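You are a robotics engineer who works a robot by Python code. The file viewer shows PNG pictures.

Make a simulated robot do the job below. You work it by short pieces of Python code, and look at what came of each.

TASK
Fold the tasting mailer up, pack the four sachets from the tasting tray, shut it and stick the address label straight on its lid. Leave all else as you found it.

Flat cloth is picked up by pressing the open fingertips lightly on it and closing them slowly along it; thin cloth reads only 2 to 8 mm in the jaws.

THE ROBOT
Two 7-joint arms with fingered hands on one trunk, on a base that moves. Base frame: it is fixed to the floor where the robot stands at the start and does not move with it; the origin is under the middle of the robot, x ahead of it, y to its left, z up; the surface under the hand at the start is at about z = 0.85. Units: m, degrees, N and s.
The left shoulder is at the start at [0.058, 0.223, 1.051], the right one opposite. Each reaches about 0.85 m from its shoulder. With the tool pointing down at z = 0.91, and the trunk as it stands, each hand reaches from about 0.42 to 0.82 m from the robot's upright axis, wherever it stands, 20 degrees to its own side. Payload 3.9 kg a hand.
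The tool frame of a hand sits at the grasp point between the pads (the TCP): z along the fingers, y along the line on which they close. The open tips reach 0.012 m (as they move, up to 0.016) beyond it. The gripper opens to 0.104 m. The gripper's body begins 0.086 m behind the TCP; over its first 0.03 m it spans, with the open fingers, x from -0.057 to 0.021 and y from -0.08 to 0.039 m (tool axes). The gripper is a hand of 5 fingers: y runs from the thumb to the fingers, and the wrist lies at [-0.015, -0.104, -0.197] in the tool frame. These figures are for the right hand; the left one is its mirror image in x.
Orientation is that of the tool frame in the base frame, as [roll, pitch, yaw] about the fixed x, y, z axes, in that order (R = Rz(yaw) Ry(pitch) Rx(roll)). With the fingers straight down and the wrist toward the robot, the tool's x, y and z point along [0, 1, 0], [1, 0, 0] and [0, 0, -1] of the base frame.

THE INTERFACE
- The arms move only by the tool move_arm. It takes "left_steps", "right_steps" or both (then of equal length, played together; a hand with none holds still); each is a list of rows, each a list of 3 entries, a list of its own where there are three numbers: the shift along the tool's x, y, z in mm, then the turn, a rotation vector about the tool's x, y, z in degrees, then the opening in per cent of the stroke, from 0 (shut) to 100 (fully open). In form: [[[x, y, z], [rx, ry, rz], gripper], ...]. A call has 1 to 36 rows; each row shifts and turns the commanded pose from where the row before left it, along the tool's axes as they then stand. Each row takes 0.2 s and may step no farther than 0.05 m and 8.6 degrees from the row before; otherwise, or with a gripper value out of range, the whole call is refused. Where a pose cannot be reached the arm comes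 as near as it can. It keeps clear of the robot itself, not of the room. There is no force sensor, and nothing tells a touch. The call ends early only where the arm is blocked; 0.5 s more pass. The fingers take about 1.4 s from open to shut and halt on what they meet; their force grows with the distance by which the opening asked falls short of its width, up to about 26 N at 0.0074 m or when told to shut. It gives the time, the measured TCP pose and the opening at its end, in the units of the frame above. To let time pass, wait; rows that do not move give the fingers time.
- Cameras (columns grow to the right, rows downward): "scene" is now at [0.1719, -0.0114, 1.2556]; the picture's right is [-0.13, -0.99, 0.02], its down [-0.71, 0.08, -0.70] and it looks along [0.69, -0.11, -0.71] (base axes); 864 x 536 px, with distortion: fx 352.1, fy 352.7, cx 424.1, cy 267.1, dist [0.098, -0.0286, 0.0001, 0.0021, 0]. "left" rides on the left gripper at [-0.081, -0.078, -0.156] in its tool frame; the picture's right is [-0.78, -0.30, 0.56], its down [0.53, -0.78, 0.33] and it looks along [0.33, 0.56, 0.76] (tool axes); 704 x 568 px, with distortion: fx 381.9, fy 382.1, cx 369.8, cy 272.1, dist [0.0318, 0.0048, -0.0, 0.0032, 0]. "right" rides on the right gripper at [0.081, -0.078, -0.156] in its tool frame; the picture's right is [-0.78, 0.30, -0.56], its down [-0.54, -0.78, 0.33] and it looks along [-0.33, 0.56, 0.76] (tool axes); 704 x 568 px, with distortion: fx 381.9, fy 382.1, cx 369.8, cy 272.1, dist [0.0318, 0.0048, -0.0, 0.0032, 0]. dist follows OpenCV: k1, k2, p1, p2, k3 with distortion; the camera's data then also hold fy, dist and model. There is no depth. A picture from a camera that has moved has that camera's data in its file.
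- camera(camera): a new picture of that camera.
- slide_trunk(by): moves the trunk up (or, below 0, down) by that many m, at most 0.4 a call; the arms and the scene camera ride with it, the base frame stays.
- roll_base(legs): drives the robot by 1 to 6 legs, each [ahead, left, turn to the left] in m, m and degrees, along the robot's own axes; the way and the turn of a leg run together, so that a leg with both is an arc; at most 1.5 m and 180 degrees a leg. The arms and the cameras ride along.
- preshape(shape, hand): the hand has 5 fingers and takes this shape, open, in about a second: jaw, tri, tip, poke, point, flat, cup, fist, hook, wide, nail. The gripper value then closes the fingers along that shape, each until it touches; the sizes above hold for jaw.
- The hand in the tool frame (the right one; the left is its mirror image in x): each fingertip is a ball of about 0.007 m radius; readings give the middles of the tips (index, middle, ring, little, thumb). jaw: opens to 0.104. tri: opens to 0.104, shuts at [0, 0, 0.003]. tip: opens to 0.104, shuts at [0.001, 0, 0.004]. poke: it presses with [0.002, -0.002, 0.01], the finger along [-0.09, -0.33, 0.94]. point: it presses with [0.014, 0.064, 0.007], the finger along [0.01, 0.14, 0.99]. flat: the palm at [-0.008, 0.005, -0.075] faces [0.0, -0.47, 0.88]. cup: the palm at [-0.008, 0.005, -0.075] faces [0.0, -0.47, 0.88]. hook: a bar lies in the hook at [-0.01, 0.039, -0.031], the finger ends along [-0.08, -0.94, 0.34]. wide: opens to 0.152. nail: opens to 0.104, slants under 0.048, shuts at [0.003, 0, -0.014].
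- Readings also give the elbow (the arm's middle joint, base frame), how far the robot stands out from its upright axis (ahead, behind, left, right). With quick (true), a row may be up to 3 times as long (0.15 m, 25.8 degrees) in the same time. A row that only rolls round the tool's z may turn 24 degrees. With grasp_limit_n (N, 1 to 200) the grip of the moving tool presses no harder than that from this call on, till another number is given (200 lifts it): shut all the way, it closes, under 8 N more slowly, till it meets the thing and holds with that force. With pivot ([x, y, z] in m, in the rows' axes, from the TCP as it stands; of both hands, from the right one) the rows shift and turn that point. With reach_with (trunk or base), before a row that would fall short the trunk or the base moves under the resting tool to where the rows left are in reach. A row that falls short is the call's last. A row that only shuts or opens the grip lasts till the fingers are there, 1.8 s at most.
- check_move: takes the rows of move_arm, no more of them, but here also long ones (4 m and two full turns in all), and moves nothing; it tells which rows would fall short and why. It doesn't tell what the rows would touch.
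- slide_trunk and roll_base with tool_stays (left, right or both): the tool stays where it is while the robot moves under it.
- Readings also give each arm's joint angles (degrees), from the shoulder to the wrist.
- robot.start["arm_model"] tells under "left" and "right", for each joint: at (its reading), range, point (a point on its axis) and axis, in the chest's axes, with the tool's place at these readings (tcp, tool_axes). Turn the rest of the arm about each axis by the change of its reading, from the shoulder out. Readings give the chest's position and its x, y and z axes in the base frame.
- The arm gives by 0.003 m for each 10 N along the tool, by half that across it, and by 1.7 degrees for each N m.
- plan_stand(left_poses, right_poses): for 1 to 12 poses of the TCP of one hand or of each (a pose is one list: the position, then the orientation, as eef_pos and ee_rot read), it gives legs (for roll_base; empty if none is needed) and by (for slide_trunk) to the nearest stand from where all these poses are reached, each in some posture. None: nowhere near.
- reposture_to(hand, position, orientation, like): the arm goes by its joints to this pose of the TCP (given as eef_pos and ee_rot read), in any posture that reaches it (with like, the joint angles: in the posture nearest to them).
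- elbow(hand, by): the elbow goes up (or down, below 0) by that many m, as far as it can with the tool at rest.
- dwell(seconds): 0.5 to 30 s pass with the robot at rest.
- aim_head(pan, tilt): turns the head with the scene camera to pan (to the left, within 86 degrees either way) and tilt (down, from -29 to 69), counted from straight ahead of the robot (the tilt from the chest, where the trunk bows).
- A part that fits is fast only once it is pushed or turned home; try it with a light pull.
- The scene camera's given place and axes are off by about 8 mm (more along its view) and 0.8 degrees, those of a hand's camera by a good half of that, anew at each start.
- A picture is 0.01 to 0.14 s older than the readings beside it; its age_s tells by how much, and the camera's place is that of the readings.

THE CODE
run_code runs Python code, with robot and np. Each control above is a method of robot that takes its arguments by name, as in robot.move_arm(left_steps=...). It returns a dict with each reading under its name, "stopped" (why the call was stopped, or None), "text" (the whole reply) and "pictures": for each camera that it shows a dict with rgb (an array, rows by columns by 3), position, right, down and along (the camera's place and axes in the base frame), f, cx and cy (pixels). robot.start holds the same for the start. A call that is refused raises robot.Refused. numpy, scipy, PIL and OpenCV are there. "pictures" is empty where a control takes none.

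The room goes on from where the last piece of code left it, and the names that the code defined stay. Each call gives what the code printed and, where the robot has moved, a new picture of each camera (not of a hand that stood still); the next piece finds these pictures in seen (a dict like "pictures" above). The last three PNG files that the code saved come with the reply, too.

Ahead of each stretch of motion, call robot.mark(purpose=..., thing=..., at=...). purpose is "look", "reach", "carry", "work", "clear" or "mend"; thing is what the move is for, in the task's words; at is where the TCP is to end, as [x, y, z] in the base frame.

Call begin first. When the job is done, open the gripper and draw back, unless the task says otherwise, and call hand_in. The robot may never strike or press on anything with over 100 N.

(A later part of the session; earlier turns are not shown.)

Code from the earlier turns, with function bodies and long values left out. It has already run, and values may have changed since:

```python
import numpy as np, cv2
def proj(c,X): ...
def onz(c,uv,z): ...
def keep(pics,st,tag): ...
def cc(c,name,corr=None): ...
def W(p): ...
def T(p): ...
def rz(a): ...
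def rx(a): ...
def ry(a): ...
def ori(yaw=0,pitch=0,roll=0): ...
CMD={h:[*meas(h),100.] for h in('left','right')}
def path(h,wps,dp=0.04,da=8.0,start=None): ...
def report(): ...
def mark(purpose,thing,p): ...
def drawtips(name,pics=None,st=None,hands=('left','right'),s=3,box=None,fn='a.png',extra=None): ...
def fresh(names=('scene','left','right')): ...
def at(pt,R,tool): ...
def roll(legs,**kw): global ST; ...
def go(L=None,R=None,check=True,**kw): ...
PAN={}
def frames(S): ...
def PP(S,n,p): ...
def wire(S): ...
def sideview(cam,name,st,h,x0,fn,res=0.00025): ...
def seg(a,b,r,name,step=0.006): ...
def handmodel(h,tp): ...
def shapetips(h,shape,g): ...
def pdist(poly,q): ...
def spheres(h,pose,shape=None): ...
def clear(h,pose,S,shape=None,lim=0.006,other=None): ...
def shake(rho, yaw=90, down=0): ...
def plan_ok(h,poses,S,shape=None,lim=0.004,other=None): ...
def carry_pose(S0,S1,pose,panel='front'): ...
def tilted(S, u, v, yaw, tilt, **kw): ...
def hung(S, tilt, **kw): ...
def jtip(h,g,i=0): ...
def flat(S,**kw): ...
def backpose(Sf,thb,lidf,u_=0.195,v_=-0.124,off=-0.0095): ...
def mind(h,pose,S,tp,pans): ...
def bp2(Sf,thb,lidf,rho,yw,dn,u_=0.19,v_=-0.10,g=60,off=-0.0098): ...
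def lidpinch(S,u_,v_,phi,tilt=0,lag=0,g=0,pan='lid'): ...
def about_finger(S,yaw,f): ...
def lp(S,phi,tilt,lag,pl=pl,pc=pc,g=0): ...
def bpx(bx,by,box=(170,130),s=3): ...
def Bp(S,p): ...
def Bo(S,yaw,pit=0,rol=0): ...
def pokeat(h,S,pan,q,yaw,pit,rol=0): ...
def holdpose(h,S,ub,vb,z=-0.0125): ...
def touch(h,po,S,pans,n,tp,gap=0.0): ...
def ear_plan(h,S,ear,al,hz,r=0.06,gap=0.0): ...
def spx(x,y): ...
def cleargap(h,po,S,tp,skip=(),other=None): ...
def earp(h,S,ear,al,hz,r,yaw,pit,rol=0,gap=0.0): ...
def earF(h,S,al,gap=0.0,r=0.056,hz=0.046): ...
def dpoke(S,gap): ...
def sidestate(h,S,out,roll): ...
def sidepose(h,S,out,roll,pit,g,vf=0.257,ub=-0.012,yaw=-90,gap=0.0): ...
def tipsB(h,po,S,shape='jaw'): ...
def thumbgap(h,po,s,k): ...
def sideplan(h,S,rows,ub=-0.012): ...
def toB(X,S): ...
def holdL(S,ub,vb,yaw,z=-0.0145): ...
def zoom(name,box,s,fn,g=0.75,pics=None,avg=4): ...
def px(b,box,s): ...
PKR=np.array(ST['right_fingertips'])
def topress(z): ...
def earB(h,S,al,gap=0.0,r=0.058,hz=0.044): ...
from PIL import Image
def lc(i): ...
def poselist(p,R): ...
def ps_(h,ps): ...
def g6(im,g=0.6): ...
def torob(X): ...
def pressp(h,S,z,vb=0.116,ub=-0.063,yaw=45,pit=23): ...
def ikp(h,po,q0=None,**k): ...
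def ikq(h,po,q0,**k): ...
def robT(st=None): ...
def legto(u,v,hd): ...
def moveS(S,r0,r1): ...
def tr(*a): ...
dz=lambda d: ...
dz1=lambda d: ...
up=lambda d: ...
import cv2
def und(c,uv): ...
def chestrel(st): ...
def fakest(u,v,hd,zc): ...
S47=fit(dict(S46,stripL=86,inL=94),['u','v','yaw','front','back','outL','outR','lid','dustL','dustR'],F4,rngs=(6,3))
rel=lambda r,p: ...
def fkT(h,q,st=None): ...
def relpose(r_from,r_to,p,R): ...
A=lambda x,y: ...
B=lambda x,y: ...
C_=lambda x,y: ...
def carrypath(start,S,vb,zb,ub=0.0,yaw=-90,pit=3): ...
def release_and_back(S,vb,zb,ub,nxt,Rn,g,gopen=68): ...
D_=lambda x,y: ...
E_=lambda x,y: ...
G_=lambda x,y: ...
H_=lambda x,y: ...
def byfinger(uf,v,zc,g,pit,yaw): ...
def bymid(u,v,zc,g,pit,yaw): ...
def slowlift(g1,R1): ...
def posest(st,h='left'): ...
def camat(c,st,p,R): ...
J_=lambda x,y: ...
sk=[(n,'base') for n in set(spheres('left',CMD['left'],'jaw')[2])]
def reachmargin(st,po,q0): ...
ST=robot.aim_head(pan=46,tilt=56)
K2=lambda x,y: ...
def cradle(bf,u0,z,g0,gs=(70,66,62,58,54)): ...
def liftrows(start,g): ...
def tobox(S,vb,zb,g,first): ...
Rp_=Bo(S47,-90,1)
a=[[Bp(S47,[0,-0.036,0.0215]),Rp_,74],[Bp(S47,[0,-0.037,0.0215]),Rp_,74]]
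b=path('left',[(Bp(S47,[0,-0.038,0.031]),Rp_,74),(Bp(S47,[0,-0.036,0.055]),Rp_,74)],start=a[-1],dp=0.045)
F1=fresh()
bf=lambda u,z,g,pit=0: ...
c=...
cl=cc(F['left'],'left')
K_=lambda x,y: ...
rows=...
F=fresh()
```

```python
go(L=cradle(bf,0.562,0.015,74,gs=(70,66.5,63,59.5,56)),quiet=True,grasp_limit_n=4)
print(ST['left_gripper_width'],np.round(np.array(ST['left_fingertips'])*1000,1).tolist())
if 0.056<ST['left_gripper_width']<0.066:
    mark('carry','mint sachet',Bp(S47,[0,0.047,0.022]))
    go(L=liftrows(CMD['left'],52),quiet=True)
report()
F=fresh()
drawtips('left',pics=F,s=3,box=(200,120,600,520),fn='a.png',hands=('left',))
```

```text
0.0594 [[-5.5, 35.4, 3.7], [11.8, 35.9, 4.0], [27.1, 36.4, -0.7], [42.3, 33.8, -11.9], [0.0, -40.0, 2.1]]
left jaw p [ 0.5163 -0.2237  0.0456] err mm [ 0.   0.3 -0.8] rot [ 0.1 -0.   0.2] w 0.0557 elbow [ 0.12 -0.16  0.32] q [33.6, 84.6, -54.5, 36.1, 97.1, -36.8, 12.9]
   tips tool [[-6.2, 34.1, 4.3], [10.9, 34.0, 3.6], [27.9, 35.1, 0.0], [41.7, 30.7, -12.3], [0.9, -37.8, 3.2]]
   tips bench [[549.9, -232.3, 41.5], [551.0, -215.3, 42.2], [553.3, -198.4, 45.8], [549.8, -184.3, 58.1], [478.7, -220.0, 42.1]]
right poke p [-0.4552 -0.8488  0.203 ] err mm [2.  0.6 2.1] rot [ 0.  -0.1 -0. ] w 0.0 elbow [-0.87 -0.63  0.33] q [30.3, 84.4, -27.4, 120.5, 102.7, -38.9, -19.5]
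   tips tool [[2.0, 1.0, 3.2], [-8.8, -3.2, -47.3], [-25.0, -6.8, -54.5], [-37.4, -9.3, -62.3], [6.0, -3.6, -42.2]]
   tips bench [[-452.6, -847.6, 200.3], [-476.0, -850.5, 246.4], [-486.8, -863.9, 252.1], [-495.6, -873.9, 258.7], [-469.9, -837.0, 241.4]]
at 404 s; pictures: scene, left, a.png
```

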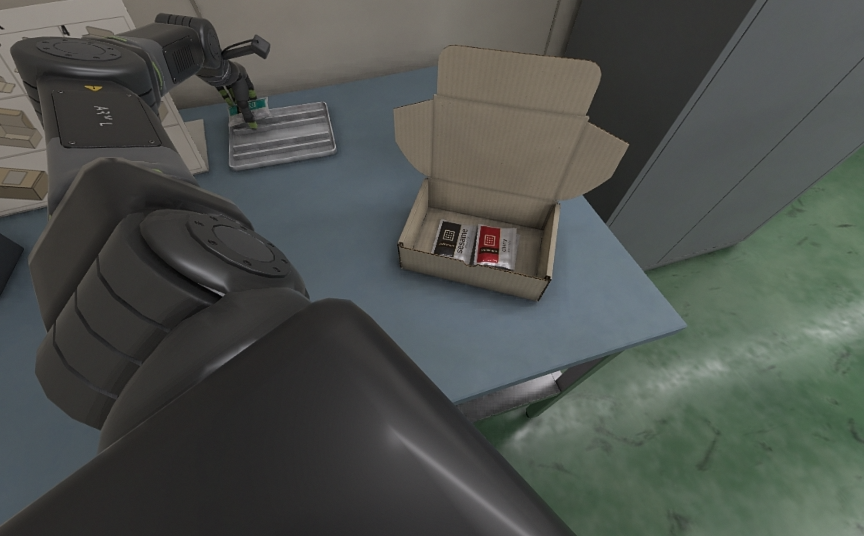

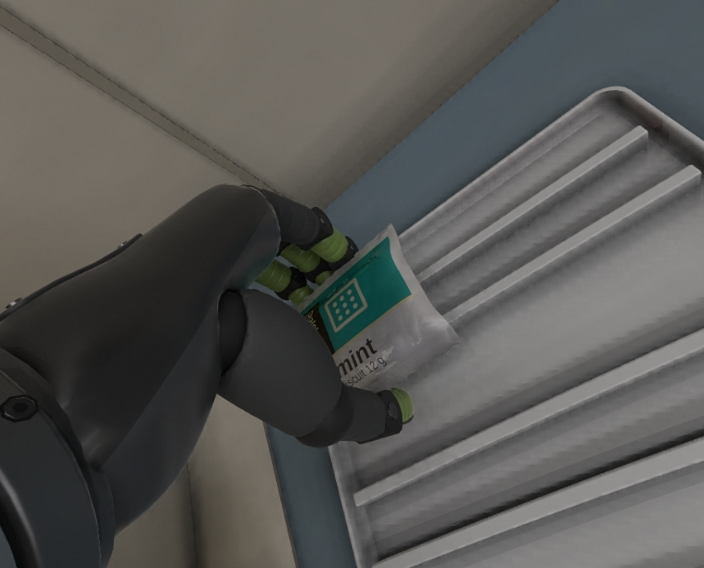

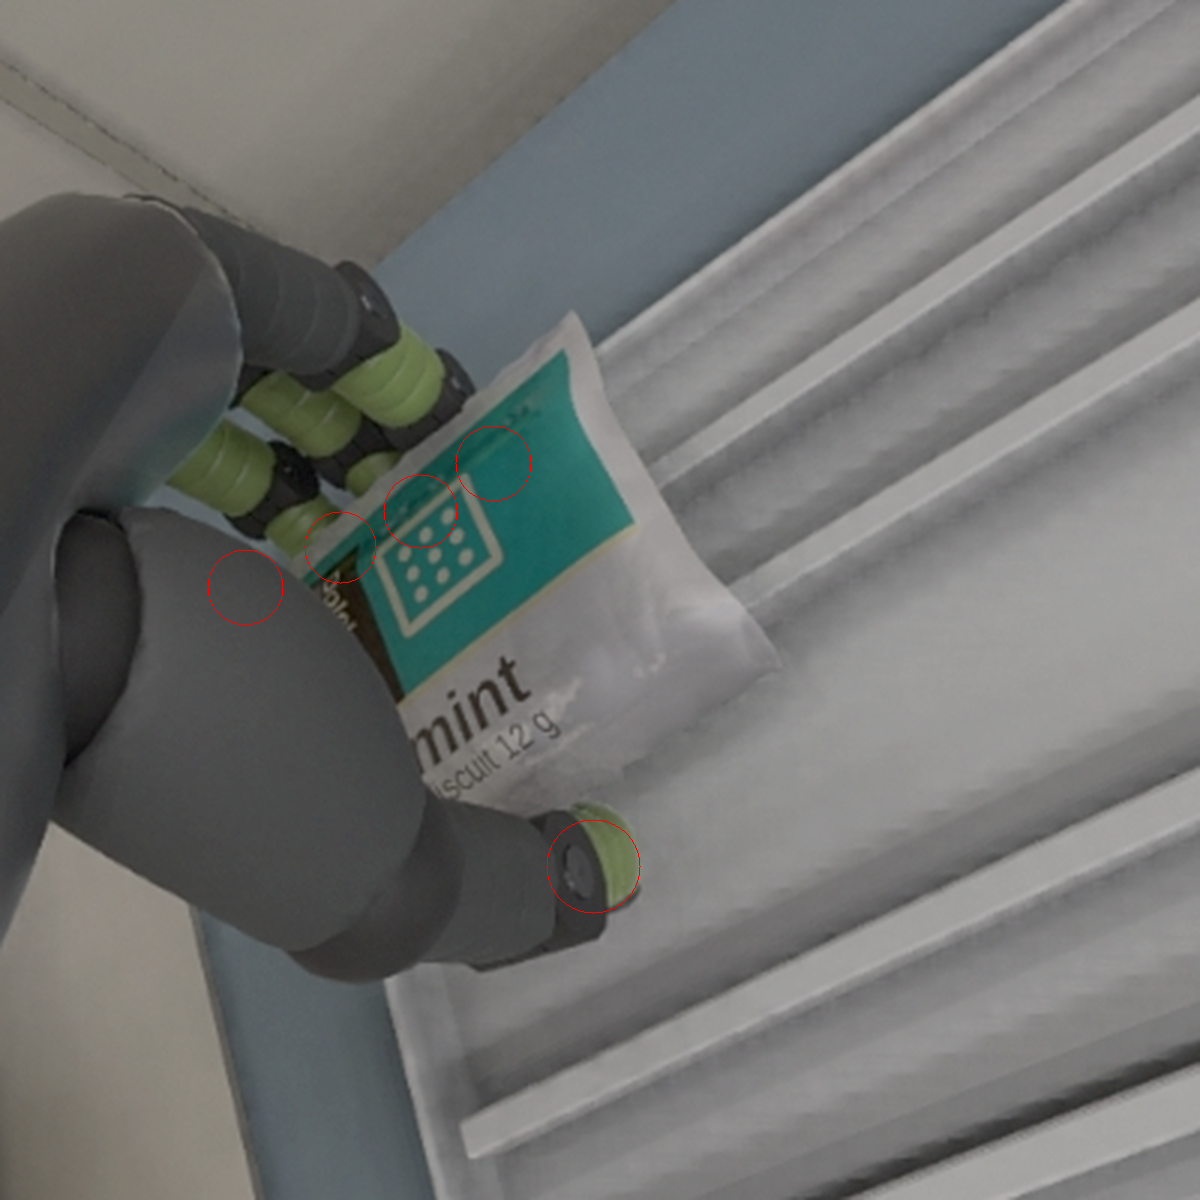

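```python
rows=tobox(S47,0.050,0.0215,52,[(np.array([0.485,-0.228,0.072]),ori(-9,4),52),(np.array([0.32,-0.27,0.12]),ori(-36,8),52)])
print(len(rows),[cleargap('left',r,S47,'jaw',skip=sk)[0] for r in rows])
go(L=rows,quiet=True); report()
F=fresh()
drawtips('scene',pics=F,s=4,box=(380,120,660,310),fn='b.png',hands=('left',))
```

```text
22 [224, 197, 182, 180, 189, 182, 144, 110, 83, 70, 54, 42, 35, 37, 39, 40, 22, 23, 17, 21, 16, 15]
left jaw p [ 0.0603 -0.5378  0.0232] err mm [-0.8 -0.4  1.7] rot [-0.2 -0.1 -0.1] w 0.055 elbow [ 0.13 -0.18  0.33] q [63.9, 83.4, -87.0, 109.8, 109.5, -39.3, -50.9]
   tips tool [[-5.4, 32.3, 3.7], [10.9, 34.0, 3.6], [28.5, 32.1, 0.0], [41.9, 29.9, -11.8], [-0.7, -37.7, 2.4]]
   tips bench [[37.5, -561.4, 20.2], [49.9, -572.1, 20.3], [65.5, -580.4, 23.8], [77.9, -586.1, 35.6], [81.2, -506.5, 20.0]]
right poke p [-0.4569 -0.8506  0.2011] err mm [ 0.2 -1.2  0.2] rot [-0.1 -0.   0.1] w 0.0 elbow [-0.87 -0.63  0.33] q [30.3, 84.3, -27.4, 120.5, 102.7, -38.9, -19.5]
   tips tool [[2.0, 1.0, 3.2], [-8.8, -3.2, -47.3], [-25.0, -6.8, -54.5], [-37.4, -9.3, -62.3], [6.0, -3.6, -42.2]]
   tips bench [[-454.4, -849.4, 198.4], [-477.9, -852.4, 244.5], [-488.7, -865.7, 250.1], [-497.6, -875.7, 256.7], [-471.7, -838.9, 239.5]]
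at 409 s; pictures: scene, left, b.png
```

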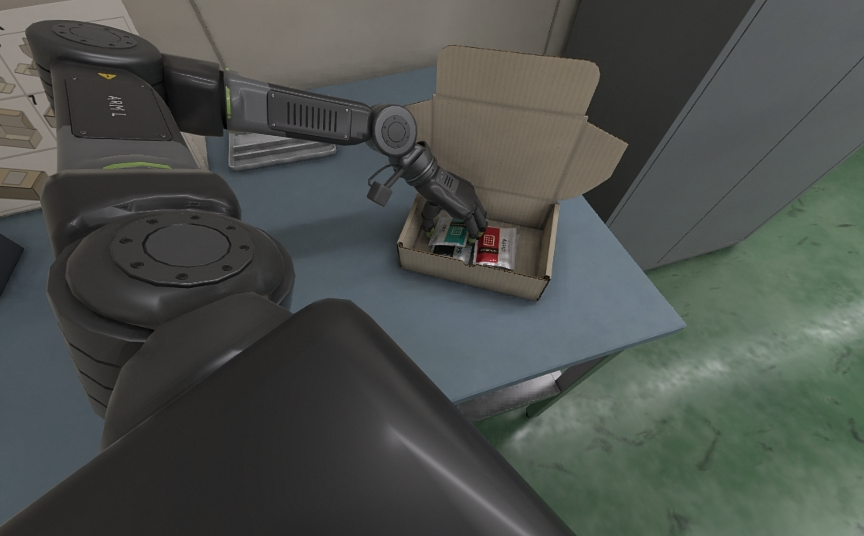

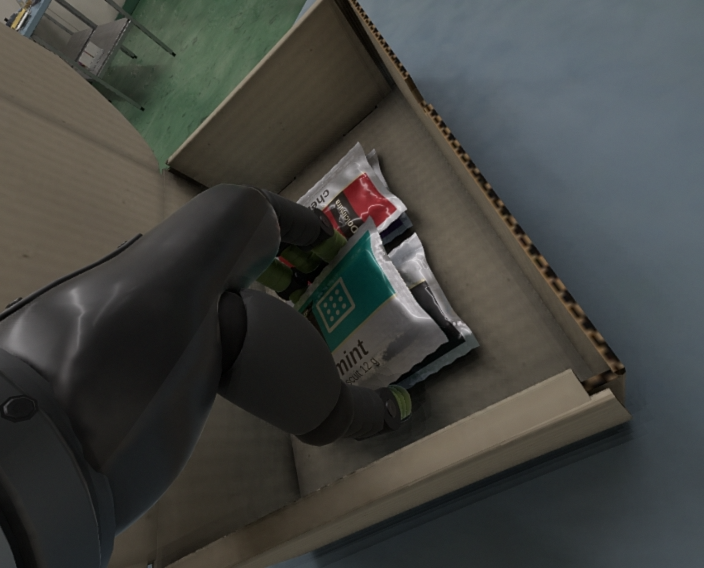

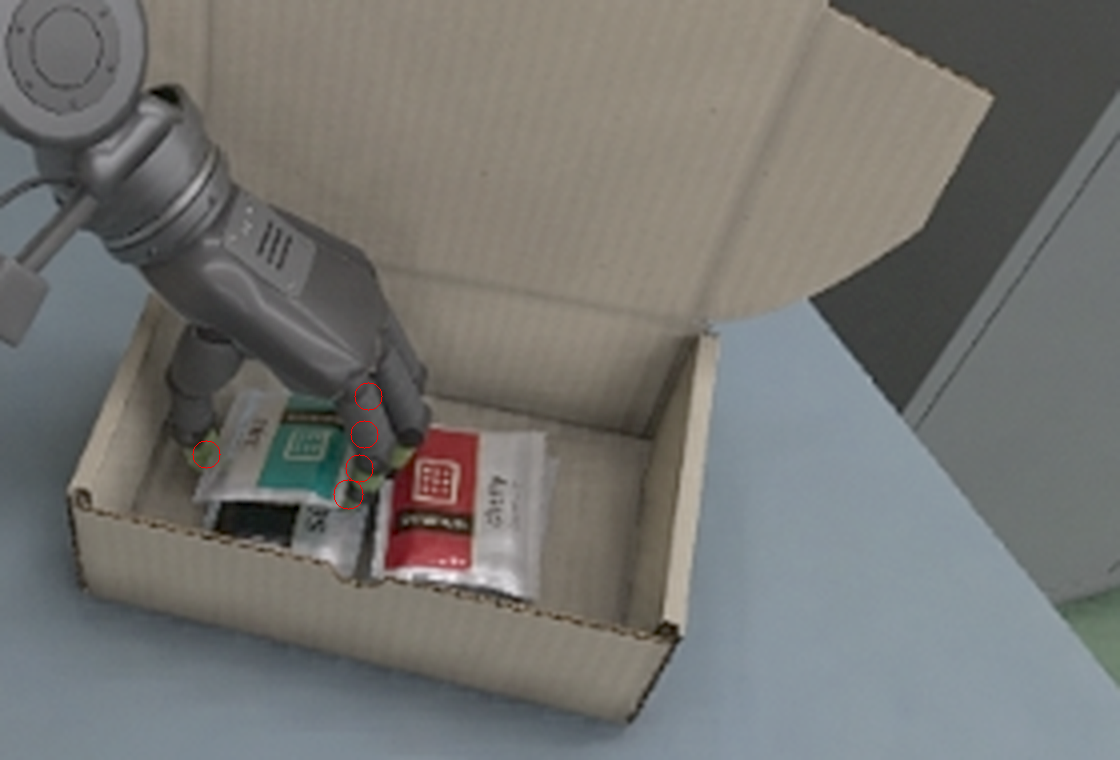

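```python
Rp_=Bo(S47,-90,1)
a=[[Bp(S47,[-0.005,0.049,0.0215]),Rp_,52],[Bp(S47,[-0.005,0.049,0.0215]),Rp_,74],[Bp(S47,[-0.005,0.047,0.0215]),Rp_,74]]
b=path('left',[(Bp(S47,[-0.005,0.044,0.031]),Rp_,74),(Bp(S47,[-0.005,0.044,0.06]),Rp_,74)],start=a[-1],dp=0.045)
mark('clear','mint sachet',b[-1][0])
go(L=a+b,quiet=True); report()
F=fresh(); keep(F,ST,'four_in')
drawtips('scene',pics=F,s=4,box=(380,120,660,310),fn='b.png',hands=('left',))
```

```text
left jaw p [ 0.054  -0.5369  0.0575] err mm [ 0.4  2.6 -2.5] rot [-0.1 -0.1 -0.1] w 0.077 elbow [ 0.13 -0.17  0.34] q [66.5, 85.5, -83.8, 113.7, 108.1, -43.7, -45.8]
   tips tool [[-6.1, 44.4, 3.5], [10.6, 45.8, 3.0], [26.8, 46.4, -0.4], [42.9, 44.8, -13.1], [1.3, -46.2, 2.4]]
   tips bench [[23.7, -570.0, 54.9], [36.6, -580.7, 55.4], [49.7, -590.3, 58.7], [64.0, -598.0, 71.4], [81.3, -499.7, 54.2]]
right poke p [-0.4566 -0.8507  0.2011] err mm [ 0.6 -1.3  0.2] rot [-0.1 -0.   0.1] w 0.0 elbow [-0.87 -0.63  0.33] q [30.3, 84.3, -27.4, 120.5, 102.7, -38.9, -19.5]
   tips tool [[2.0, 1.0, 3.2], [-8.8, -3.2, -47.3], [-25.0, -6.8, -54.5], [-37.4, -9.3, -62.3], [6.0, -3.6, -42.2]]
   tips bench [[-454.0, -849.5, 198.4], [-477.5, -852.5, 244.5], [-488.4, -865.8, 250.1], [-497.2, -875.8, 256.7], [-471.4, -839.0, 239.5]]
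at 412 s; pictures: scene, left, b.png
```

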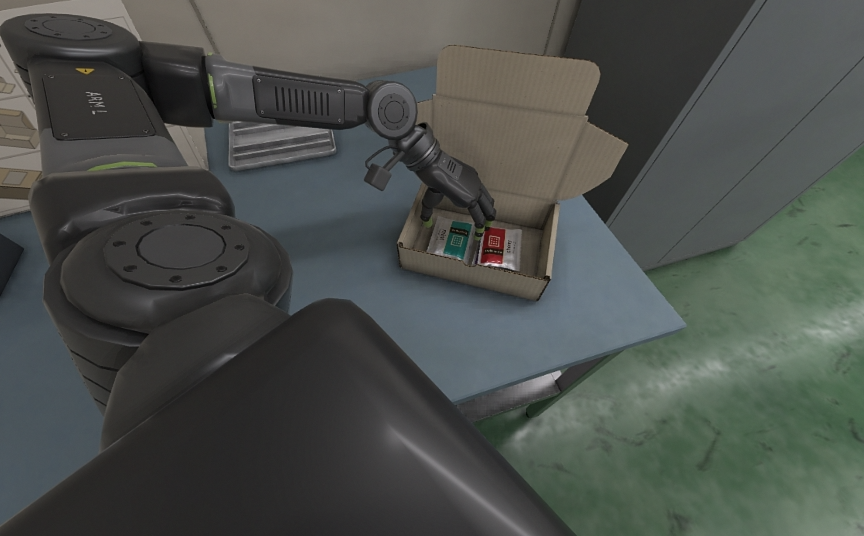

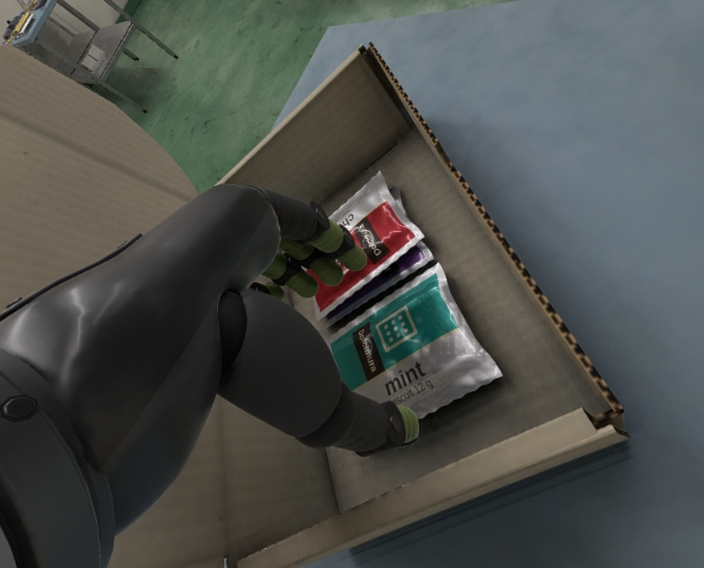

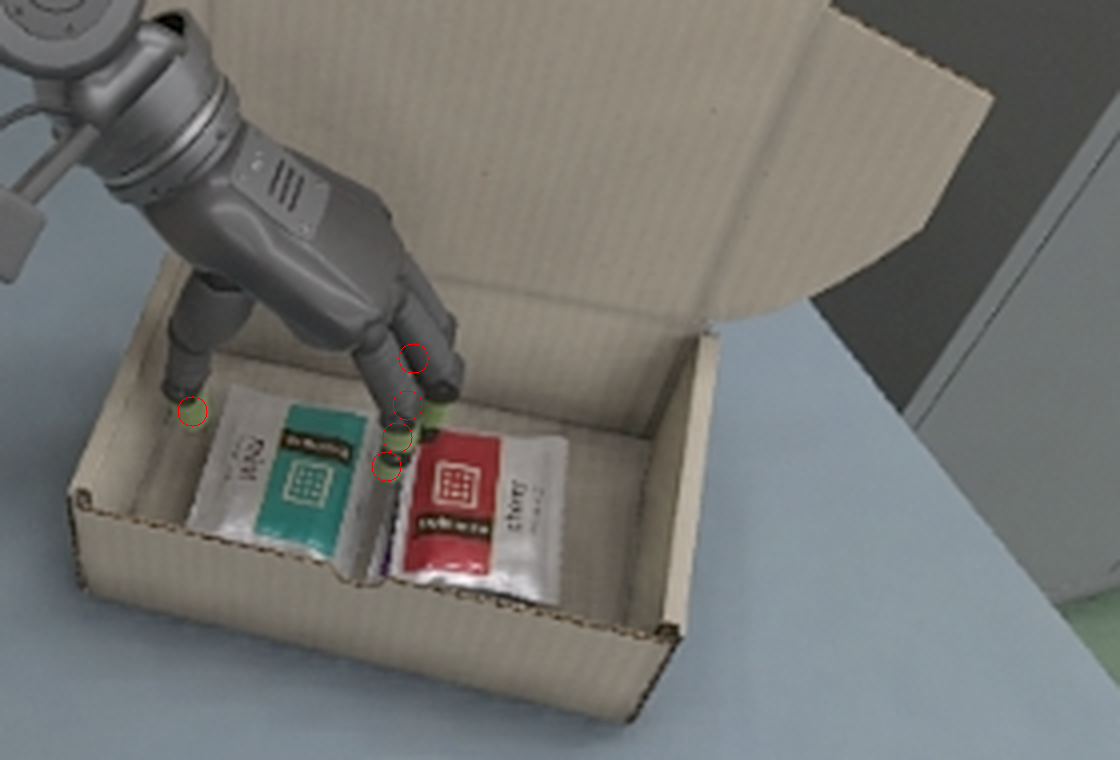

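```python
def cardview(c,res=0.0004,v0=0.33,v1=-0.11):
    a=np.array([0.415,0,0.]); d=np.array([0.145,0,0.265]); L=np.linalg.norm(d); d/=L
    vs=np.arange(v0,v1,-res); ss=np.arange(L+0.01,-0.01,-res)
    V,Sg=np.meshgrid(vs,ss); P=a+Sg[...,None]*d+V[...,None]*np.array([0,1,0.])
    uv=proj(c,W(P.reshape(-1,3))).reshape(*V.shape,2).astype(np.float32)
    im=cv2.remap(c['rgb'],uv[...,0],uv[...,1],cv2.INTER_CUBIC)
    return np.clip(255*(im/ max(np.percentile(im,99.5),1))**0.9,0,255).astype(np.uint8)
for i,fn in ((58,'a.png'),(57,'b.png'),(3,'c.png')):
    Image.fromarray(cardview(lc(i))).save(fn)
```

```text
(S, free, pics, rngs=(10, 6, 3), pts=(), prior=None, verbose=True)
at 412 s; pictures: a.png, b.png, c.png
```

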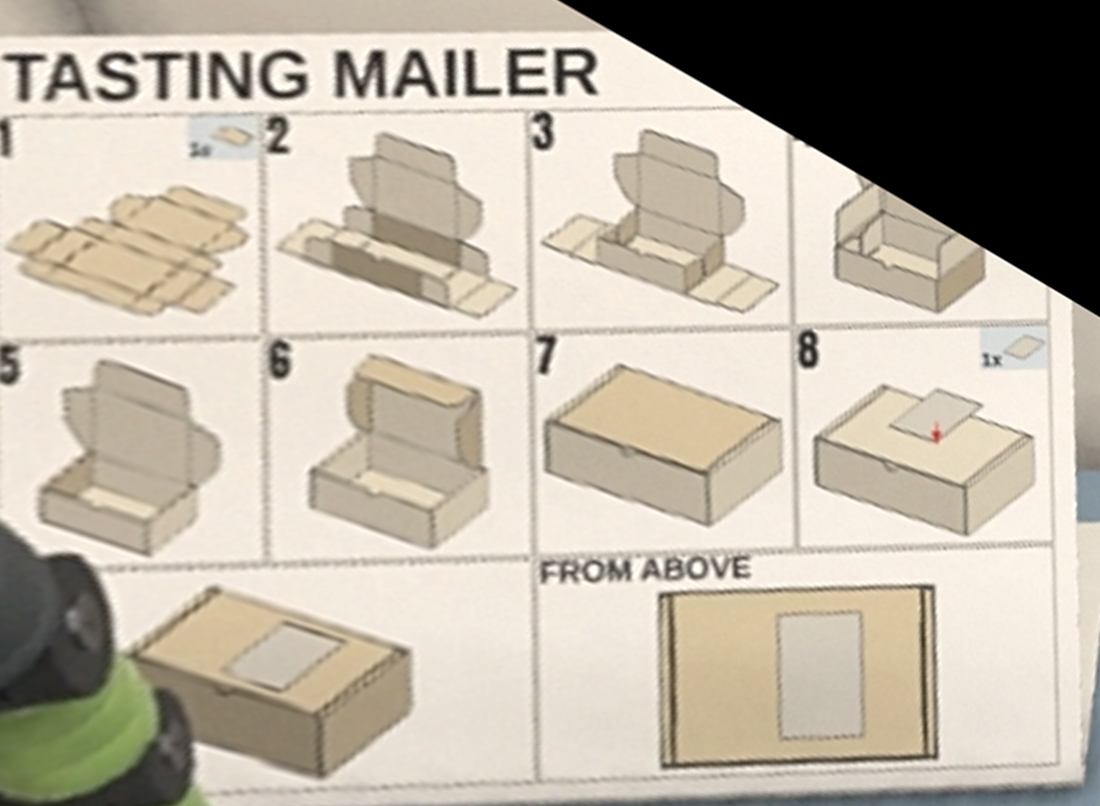

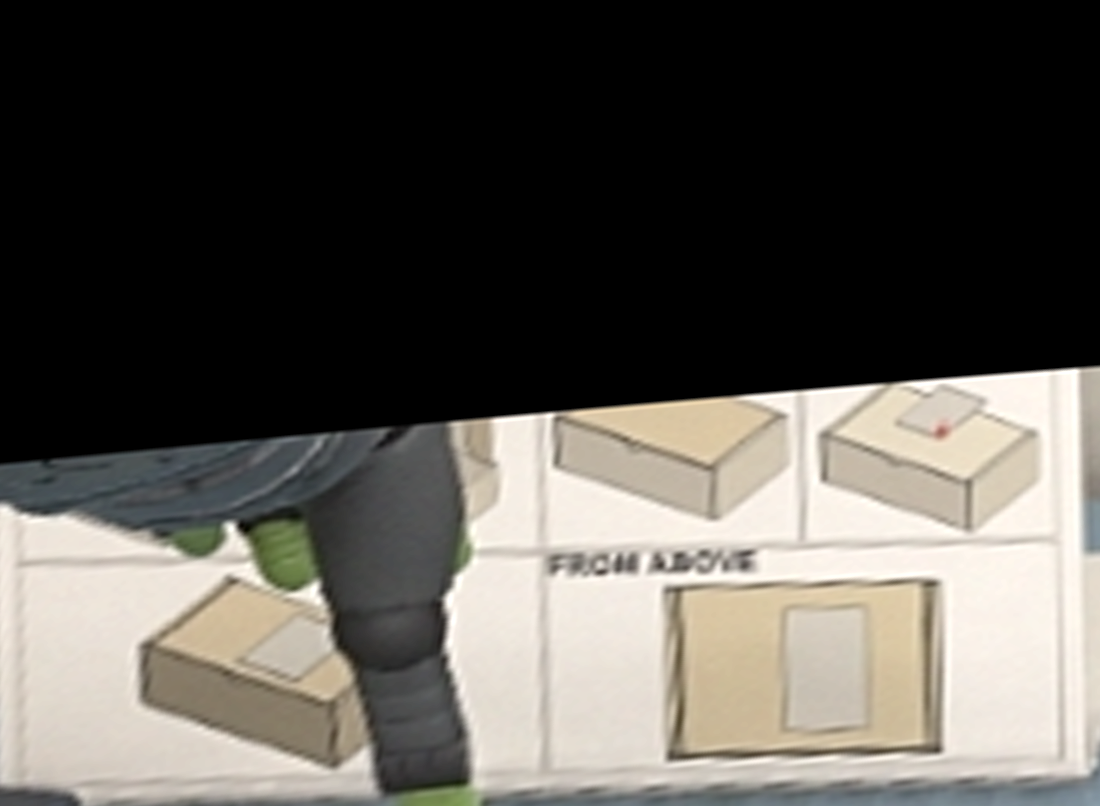

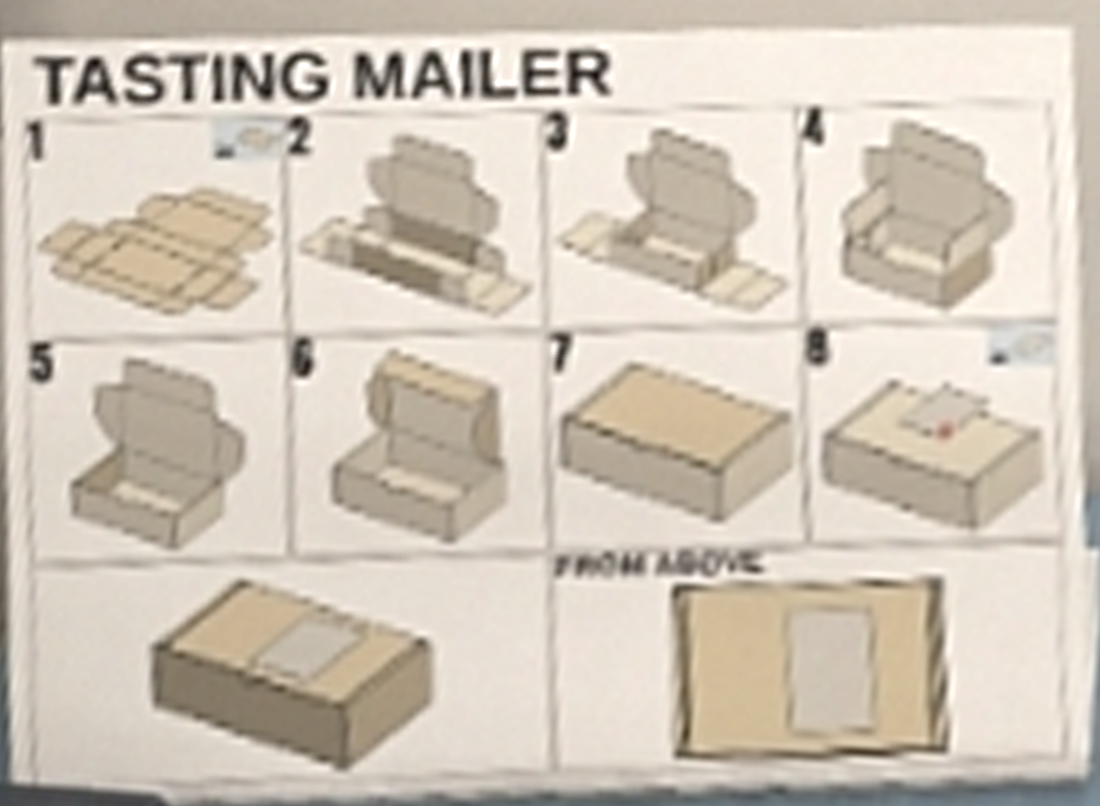

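```python
X,r,n=spheres('right',[np.zeros(3),np.eye(3),0],'jaw')
for k in dict.fromkeys(n): print(k,np.round(X[n==k][[0,-1]]*1000).tolist(),np.round(r[n==k][[0,-1]]*1000,1).tolist())
```

```text
index1 [[8.0, 28.0, -76.0], [7.0, 29.0, -29.0]] [8.5, 8.5]
index2 [[7.0, 29.0, -29.0], [6.0, 18.0, -7.0]] [7.5, 7.5]
index3 [[6.0, 18.0, -7.0], [6.0, 7.0, 4.0]] [7.0, 7.0]
middle1 [[-10.0, 30.0, -80.0], [-11.0, 31.0, -30.0]] [8.5, 8.5]
middle2 [[-11.0, 31.0, -30.0], [-11.0, 19.0, -7.0]] [7.5, 7.5]
middle3 [[-11.0, 19.0, -7.0], [-11.0, 7.0, 4.0]] [7.0, 7.0]
ring1 [[-28.0, 28.0, -79.0], [-27.0, 31.0, -32.0]] [8.5, 8.5]
ring2 [[-27.0, 31.0, -32.0], [-27.0, 20.0, -11.0]] [7.5, 7.5]
ring3 [[-27.0, 20.0, -11.0], [-27.0, 8.0, 0.0]] [7.0, 7.0]
little1 [[-45.0, 22.0, -83.0], [-43.0, 21.0, -45.0]] [8.5, 8.5]
little2 [[-43.0, 21.0, -45.0], [-43.0, 16.0, -26.0]] [7.5, 7.5]
little3 [[-43.0, 16.0, -26.0], [-42.0, 10.0, -12.0]] [7.0, 7.0]
thumb1 [[-3.0, -25.0, -90.0], [-2.0, -19.0, -55.0]] [15.0, 15.0]
thumb2 [[-2.0, -19.0, -55.0], [-1.0, -12.0, -20.0]] [9.5, 9.5]
thumb3 [[-1.0, -12.0, -20.0], [0.0, -8.0, 3.0]] [7.8, 7.8]
palm [[6.0, 18.0, -84.0], [-32.0, -40.0, -116.0]] [16.0, 16.0]
flange [[-15.0, -46.0, -124.0], [-15.0, -78.0, -164.0]] [30.0, 30.0]
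wrist [[-15.0, -104.0, -197.0], [-15.0, -104.0, -197.0]] [58.0, 58.0]
camera [[85.0, -85.0, -166.0], [85.0, -85.0, -166.0]] [28.0, 28.0]
bracket [[85.0, -85.0, -166.0], [0.0, -80.0, -165.0]] [12.0, 12.0]
at 412 s; pictures: none, as the robot has not moved
```

```python
MFL=np.array([[1,0,0],[0,0,1],[0,-1,0]],float)
def mirror(po,S):
    Rb=rz(S['yaw']); c=np.array([S['u'],S['v'],0]); Mv=Rb@np.diag([1,-1,1])@Rb.T
    return [c+Mv@(po[0]-c),Mv@po[1]@np.diag([-1,1,1]),po[2]]
def lidS(S,al=None,thL=None,thR=None,tk=None):
    S=dict(S)
    if al is not None: S['lid']=al+90-S['back']
    if thL is not None: S['dustL']=thL
    if thR is not None: S['dustR']=thR
    if tk is not None: S['tuck']=tk
    return S
def flapp(h,S,s,d,phi,tau,g,geff=None,tw=0,back=0.0,centre=False):
    S2=dict(S)
    if h=='left': S2['dustR']=S['dustL']
    Rl,tl=frames(S2)['dustR']; R_=Rl@rz(phi)@rx(tau)@ry(tw)@MFL
    tp=shapetips('right','jaw',(2.7 if g==0 or centre else g) if geff is None else geff); f=(tp[0]+tp[1])/2
    p=tl+Rl@np.array([0.1545+s,-(0.112+d),-0.0098])-R_@f-back*R_[:,2]
    po=[p,R_,g]
    return po if h=='right' else mirror(po,S)
FT=['index3','middle3','ring3','thumb3']
def evalp(seq,stand,qs,zc=1.2085,verbose=True):
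    st=fakest(*stand,zc); qs=dict(qs)
    for S,pl_,pr_ in seq:
        o=[]
        for h,po,ot in (('left',pl_,None),('right',pr_,pl_)):
            if po is None: continue
            pn='dustL' if h=='left' else 'dustR'
            po2=[po[0],po[1],po[2] if po[2]>0 else 2.7]
            cg=cleargap(h,po2,S,'jaw',skip=[(f,pn) for f in FT]+[(f,'tuck') for f in FT[:3]])
            q,e,el,wr,m=ikq(h,po,qs[h],st=st); qs[h]=q
            o.append(f"{h[0]} {cg} q{np.round(q).astype(int).tolist()} e{e:.0f} m{m:.0f} wr{np.round(toB(W(wr),S),2).tolist()} el{np.round(toB(W(el),S),2).tolist()}")
        if pl_ is not None and pr_ is not None:
            X,r,n=spheres('left',pl_,'jaw'); X2,r2,n2=spheres('right',pr_,'jaw'); D=np.linalg.norm(X[:,None]-X2[None],axis=2)-r[:,None]-r2[None]; i,j=np.unravel_index(D.argmin(),D.shape); o.append(f'hh {D[i,j]*1000:.0f} {n[i]} {n2[j]}')
        print('al %.0f th %.0f/%.0f tk %.0f'%(S['lid']+S['back']-90,S['dustL'],S['dustR'],S['tuck'])); print('    '+'\n    '.join(o))
    return qs
s0,d0=0.110,0.048
seq=[]
for al,th_,tR,tL,gL,phR,phL in [(-3,0,-3,-3,0,30,30),(-3,30,-3,-3,0,30,30),(-2,62,5,8,0,30,30),(0,80,7,30,14,30,30),(2,98,8,48,18,32,32),(25,98,8,48,18,48,48),(46,98,8,48,18,62,62)]:
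    S=lidS(S47,al,th_,th_)
    roll_=np.radians(max(tL-8,0))*0.007
    seq.append((S,flapp('left',S,s0-roll_*0.5,d0-roll_*0.87,phL,tL,gL),flapp('right',S,s0,d0,phR,tR,0)))
def standat(S,D,lat=0,hd=0): return np.r_[Bp(S,[-D,lat,0])[:2],S['yaw']+hd]
qR=np.array(ST['right_joint angles'])
print(standat(S47,0.63))
evalp(seq,standat(S47,0.63),{'left':qR,'right':qR})
```

```text
[ -0.48460735  -0.21878569 -34.81866882]
al -3 th 0/0 tk 0
    l (4, 'thumb2|dustL') q[72, 23, -46, 36, 104, -51, 11] e0 m34 wr[-0.02, 0.34, 0.28] el[-0.32, 0.34, 0.27]
    r (4, 'thumb2|dustR') q[72, 24, -47, 36, 104, -51, 11] e0 m34 wr[-0.02, -0.34, 0.28] el[-0.32, -0.34, 0.27]
    hh 297 index3 index3
al -3 th 30/30 tk 0
    l (4, 'thumb2|dustL') q[59, 35, -50, 81, 38, -43, 95] e0 m58 wr[-0.12, 0.25, 0.28] el[-0.37, 0.4, 0.22]
    r (4, 'thumb2|dustR') q[59, 34, -49, 81, 37, -43, 95] e0 m57 wr[-0.12, -0.25, 0.28] el[-0.37, -0.4, 0.22]
    hh 283 thumb3 thumb3
al -2 th 62/62 tk 0
    l (-1, 'thumb2|dustL') q[47, 17, -32, 92, 2, -71, 111] e0 m40 wr[-0.16, 0.16, 0.29] el[-0.38, 0.31, 0.15]
    r (1, 'thumb2|dustR') q[47, 17, -34, 91, -2, -73, 114] e0 m40 wr[-0.16, -0.15, 0.29] el[-0.38, -0.31, 0.15]
    hh 192 wrist wrist
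al 0 th 80/80 tk 0
    l (1, 'thumb2|dustL') q[43, 14, -26, 94, 6, -71, 112] e0 m37 wr[-0.17, 0.16, 0.29] el[-0.39, 0.29, 0.13]
    r (0, 'thumb2|dustR') q[44, 2, -30, 89, -26, -83, 121] e0 m25 wr[-0.17, -0.08, 0.28] el[-0.38, -0.23, 0.13]
    hh 125 wrist wrist
al 2 th 98/98 tk 0
    l (2, 'thumb2|dustL') q[40, 10, -23, 95, 5, -70, 117] e0 m33 wr[-0.17, 0.16, 0.28] el[-0.4, 0.27, 0.12]
    r (-1, 'thumb2|dustR') q[48, -8, -31, 76, -42, -93, 133] e0 m15 wr[-0.15, -0.01, 0.28] el[-0.37, -0.17, 0.15]
    hh 49 wrist wrist
al 25 th 98/98 tk 0
    l (4, 'thumb2|dustL') q[27, 10, -20, 104, -1, -59, 118] e0 m33 wr[-0.22, 0.16, 0.23] el[-0.46, 0.27, 0.07]
    r (0, 'thumb2|dustR') q[36, -6, -33, 87, -49, -89, 139] e0 m17 wr[-0.2, -0.01, 0.23] el[-0.42, -0.18, 0.1]
    hh 58 wrist wrist
al 46 th 98/98 tk 0
    l (-3, 'little3|stripL') q[16, 8, -17, 104, -6, -43, 117] e0 m31 wr[-0.25, 0.17, 0.16] el[-0.52, 0.26, 0.05]
    r (-2, 'little3|stripR') q[26, -5, -33, 90, -56, -80, 149] e0 m18 wr[-0.23, -0.02, 0.18] el[-0.46, -0.18, 0.07]
    hh 70 wrist wrist
at 412 s; pictures: none, as the robot has not moved
```

```python
def tuckp(S,d,vb,p,g=35,gap=0.0,yaw=0):
    R_=Bo(S,yaw,p); tp=shapetips('left','jaw',g); f=(tp[0]+tp[1])/2
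    return [PP(S,'tuck',[0.309+d,vb,-0.0098-gap])-R_@f,R_,g]
def holdR(S,z,ub=0.025,vb=-0.1235,yaw=40,pit=30,rol=0):
    R_=Bo(S,yaw,pit,rol); return [at(Bp(S,[ub,vb,z]),R_,PKR[0]),R_,0]
stand=standat(S47,0.63,0.0); st=fakest(*stand,1.2085)
qL=np.array([40,30,-30,100,10,-60,90.]); q2=qR.copy()
for al,tk,p,d in [(46,0,20,0.06),(55,20,25,0.0575),(57,45,33,0.055),(58,70,42,0.053),(58,90,48,0.0515),(60,100,50,0.0505),(70,100,52,0.0495)]:
    S=lidS(S47,al,89,89,tk); A=tuckp(S,d,-0.02,p); B=holdR(S,0.088)
    qL,e,el,wr,m=ikq('left',A,qL,st=st); q2,e2,el2,wr2,m2=ikq('right',B,q2,st=st)
    print(al,tk,np.round(toB(W(A[0]),S),3),cleargap('left',A,S,'jaw',skip=[(f,'tuck') for f in FT[:3]],other=spheres('right',B,PKR)),np.round(qL),round(e),round(m),np.round(toB(W(wr),S),2),np.round(toB(W(el),S),2))
    print('      B',cleargap('right',B,S,PKR,skip=[('index3','stripR'),('index3','outR'),('index3','inR'),('index3','earBR')]),cleargap('right',B,S,PKR,skip=[('index3',k) for k in PAN]),np.round(q2),round(e2),round(m2))
```

```text
46 0 [-0.091 -0.023  0.229] (10, 'little3|tuck') [ 83.  15. -78. 102.  28. -93.  78.] 0 22 [-0.26 -0.01  0.38] [-0.3   0.29  0.32]
      B (-4, 'index1|dustR') (-4, 'index1|dustR') [  89.   36. -116.   73.   44.    5.   51.] 0 31
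55 20 [-0.122 -0.023  0.183] (15, 'little3|tuck') [ 81.  16. -87. 110.  19. -95.  88.] 0 20 [-0.3  -0.01  0.32] [-0.3   0.29  0.3 ]
      B (-3, 'index2|dustR') (-3, 'index2|dustR') [  87.   37. -111.   73.   16.    4.   77.] 0 36
57 45 [-0.127 -0.023  0.149] (14, 'middle2|tuck') [ 63.  16. -81. 112.  -5. -95.  80.] 0 20 [-0.32 -0.01  0.26] [-0.33  0.29  0.21]
      B (-3, 'index2|dustR') (-3, 'index2|dustR') [  86.   37. -110.   73.    3.    4.   88.] 0 37
58 70 [-0.118 -0.023  0.121] (12, 'middle2|tuck') [ 46.  14. -73. 108. -29. -85.  74.] 0 30 [-0.33 -0.01  0.2 ] [-0.39  0.28  0.13]
      B (-3, 'index2|dustR') (-3, 'index2|dustR') [  86.   37. -110.   73.    3.    4.   88.] 0 37
58 90 [-0.105 -0.023  0.105] (9, 'middle2|tuck') [ 43.  14. -74. 103. -38. -79.  79.] 0 36 [-0.32 -0.01  0.16] [-0.4   0.28  0.12]
      B (-3, 'index2|dustR') (-3, 'index2|dustR') [  86.   37. -110.   73.    3.    4.   88.] 0 37
60 100 [-0.098 -0.023  0.094] (6, 'middle2|tuck') [ 36.  12. -67. 100. -46. -72.  77.] 0 35 [-0.32 -0.01  0.14] [-0.43  0.27  0.1 ]
      B (-3, 'index2|dustR') (-3, 'index2|dustR') [  86.   37. -110.   73.    3.    4.   88.] 0 37
70 100 [-0.1   -0.023  0.066] (-1, 'middle3|front') [ 31.  11. -66.  96. -54. -67.  81.] 0 34 [-0.32 -0.01  0.11] [-0.45  0.27  0.08]
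      B (0, 'index2|dustR') (0, 'index2|dustR') [  86.   37. -110.   73.    3.    4.   88.] 0 37
at 412 s; pictures: none, as the robot has not moved
```

```python
r_old=robT(); r_new=standat(S47,0.625,0.005); print(r_new,legto(*r_new))
up=path('left',[(Bp(S47,[-0.008,0.048,0.10]),Bo(S47,-90,2),70),(Bp(S47,[-0.02,0.06,0.135]),Bo(S47,-85,4),60)],dp=0.045)
print([cleargap('left',r,S47,'jaw') for r in up])
def arcstand(r0,leg,f):
    a=np.radians(leg[2]*f)/2; D=rz(r0[2]+leg[2]*f/2)[:2,:2]@(np.array(leg[:2])*f*np.sinc(a/np.pi)); return np.r_[r0[:2]+D,r0[2]+leg[2]*f]
leg=legto(*r_new)
for f in np.linspace(0,1,9):
    r=arcstand(r_old,leg,f)
    p,R_=relpose(r_old,r,up[-1][0],up[-1][1]); p2,R2=relpose(r_old,r,CMD['right'][0],CMD['right'][1])
    print(np.round(r,3),np.round(toB(W(p),S47),3),cleargap('left',[p,R_,60],S47,'jaw'),np.round(toB(W(p2),S47),3),cleargap('right',[p2,R2,100],S47,'jaw'),'elbowL',np.round(relpose(r_old,r,T(ST['left_elbow']),np.eye(3))[0],2))
print(np.round(R2,2))
```

```text
[ -0.47764763  -0.21753578 -34.81866882] [-0.1578, 0.0208, 29.46]
[(20, 'thumb3|inL'), (45, 'thumb3|stripL')]
[ -0.392  -0.35  -64.276] [-0.02   0.06   0.135] (45, 'thumb3|stripL') [-0.247 -0.502  0.201] (392, 'index3|outR') elbowL [ 0.13 -0.17  0.34]
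[ -0.399  -0.331 -60.594] [-0.045  0.101  0.135] (44, 'thumb3|stripL') [-0.235 -0.475  0.201] (362, 'index3|outR') elbowL [ 0.11 -0.11  0.34]
[ -0.407  -0.313 -56.911] [-0.072  0.14   0.135] (47, 'middle3|stripL') [-0.225 -0.447  0.201] (332, 'index3|outR') elbowL [ 0.08 -0.06  0.34]
[ -0.416  -0.295 -53.229] [-0.101  0.177  0.135] (50, 'middle3|stripL') [-0.217 -0.418  0.201] (303, 'index3|outR') elbowL [ 0.06 -0.02  0.34]
[ -0.426  -0.278 -49.546] [-0.133  0.212  0.135] (75, 'middle3|outL') [-0.21  -0.389  0.201] (275, 'index3|outR') elbowL [0.03 0.03 0.34]
[ -0.438  -0.262 -45.864] [-0.167  0.245  0.135] (113, 'ring3|outL') [-0.206 -0.36   0.201] (249, 'index3|outR') elbowL [-0.    0.08  0.34]
[ -0.45   -0.246 -42.181] [-0.204  0.276  0.135] (153, 'ring2|outL') [-0.203 -0.33   0.201] (224, 'index3|outR') elbowL [-0.04  0.12  0.34]
[ -0.463  -0.231 -38.499] [-0.242  0.305  0.135] (196, 'ring2|outL') [-0.202 -0.3    0.201] (203, 'index3|outR') elbowL [-0.08  0.16  0.34]
[ -0.478  -0.218 -34.816] [-0.281  0.331  0.135] (240, 'ring2|outL') [-0.203 -0.271  0.201] (186, 'index3|front') elbowL [-0.12  0.2   0.34]
[[-0.18  0.92  0.34]
 [ 0.98  0.17  0.06]
 [-0.01  0.34 -0.94]]
at 412 s; pictures: none, as the robot has not moved
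```

```python
mark('clear','mailer',up[-1][0])
go(L=up,quiet=True,grasp_limit_n=20)
mark('reach','mailer dust flaps',flapp('left',lidS(S47,-3,0,0),0.115,0.049,30,-3,0)[0])
roll([leg])
ST=robot.aim_head(pan=0,tilt=44)
ST=robot.preshape(shape='jaw',hand='right'); CMD['right'][2]=100
print(robT()); report()
F=fresh(); keep(F,ST,'square')
drawtips('scene',pics=F,s=3,box=(250,60,610,400),fn='a.png',hands=(),extra=wire(S47))
```

```text
robot [-0.475 -0.221  0.   ] -34.176247879809424 [0.466, 0.354, 0.616, 0.618]
[ -0.474569    -0.22134405 -34.17624788]
left jaw p [-0.0139 -0.1403  0.1351] err mm [-1.2  1.9  1.2] rot [0. 0. 0.] w 0.0636 elbow [-0.16  0.23  0.37] q [70.7, 94.9, -77.4, 121.5, 112.7, -48.1, -40.2]
   tips tool [[-5.6, 37.5, 5.1], [10.8, 38.1, 4.7], [27.0, 38.7, -0.4], [41.7, 41.0, -11.9], [0.6, -38.9, 3.3]]
   tips bench [[-19.5, -178.1, 132.6], [-3.1, -178.6, 133.1], [13.1, -178.9, 138.2], [27.7, -180.4, 149.9], [-13.3, -101.7, 129.1]]
right jaw p [-0.2809 -0.6836  0.2012] err mm [-1.4  1.3 -0.3] rot [-0.1 -0.1  0.2] w 0.0976 elbow [-0.74 -0.7   0.33] q [30.3, 84.2, -27.4, 120.4, 102.7, -39.0, -19.5]
   tips tool [[4.0, 55.2, 4.5], [-9.7, 55.8, 3.8], [-27.7, 51.0, 1.8], [-43.7, 46.4, -14.1], [0.0, -57.1, 2.1]]
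   tips bench [[-229.2, -669.5, 215.8], [-226.3, -682.9, 216.8], [-228.0, -701.5, 217.1], [-234.5, -719.0, 230.5], [-332.8, -693.7, 179.7]]
at 418 s; pictures: scene, right, left, a.png
```

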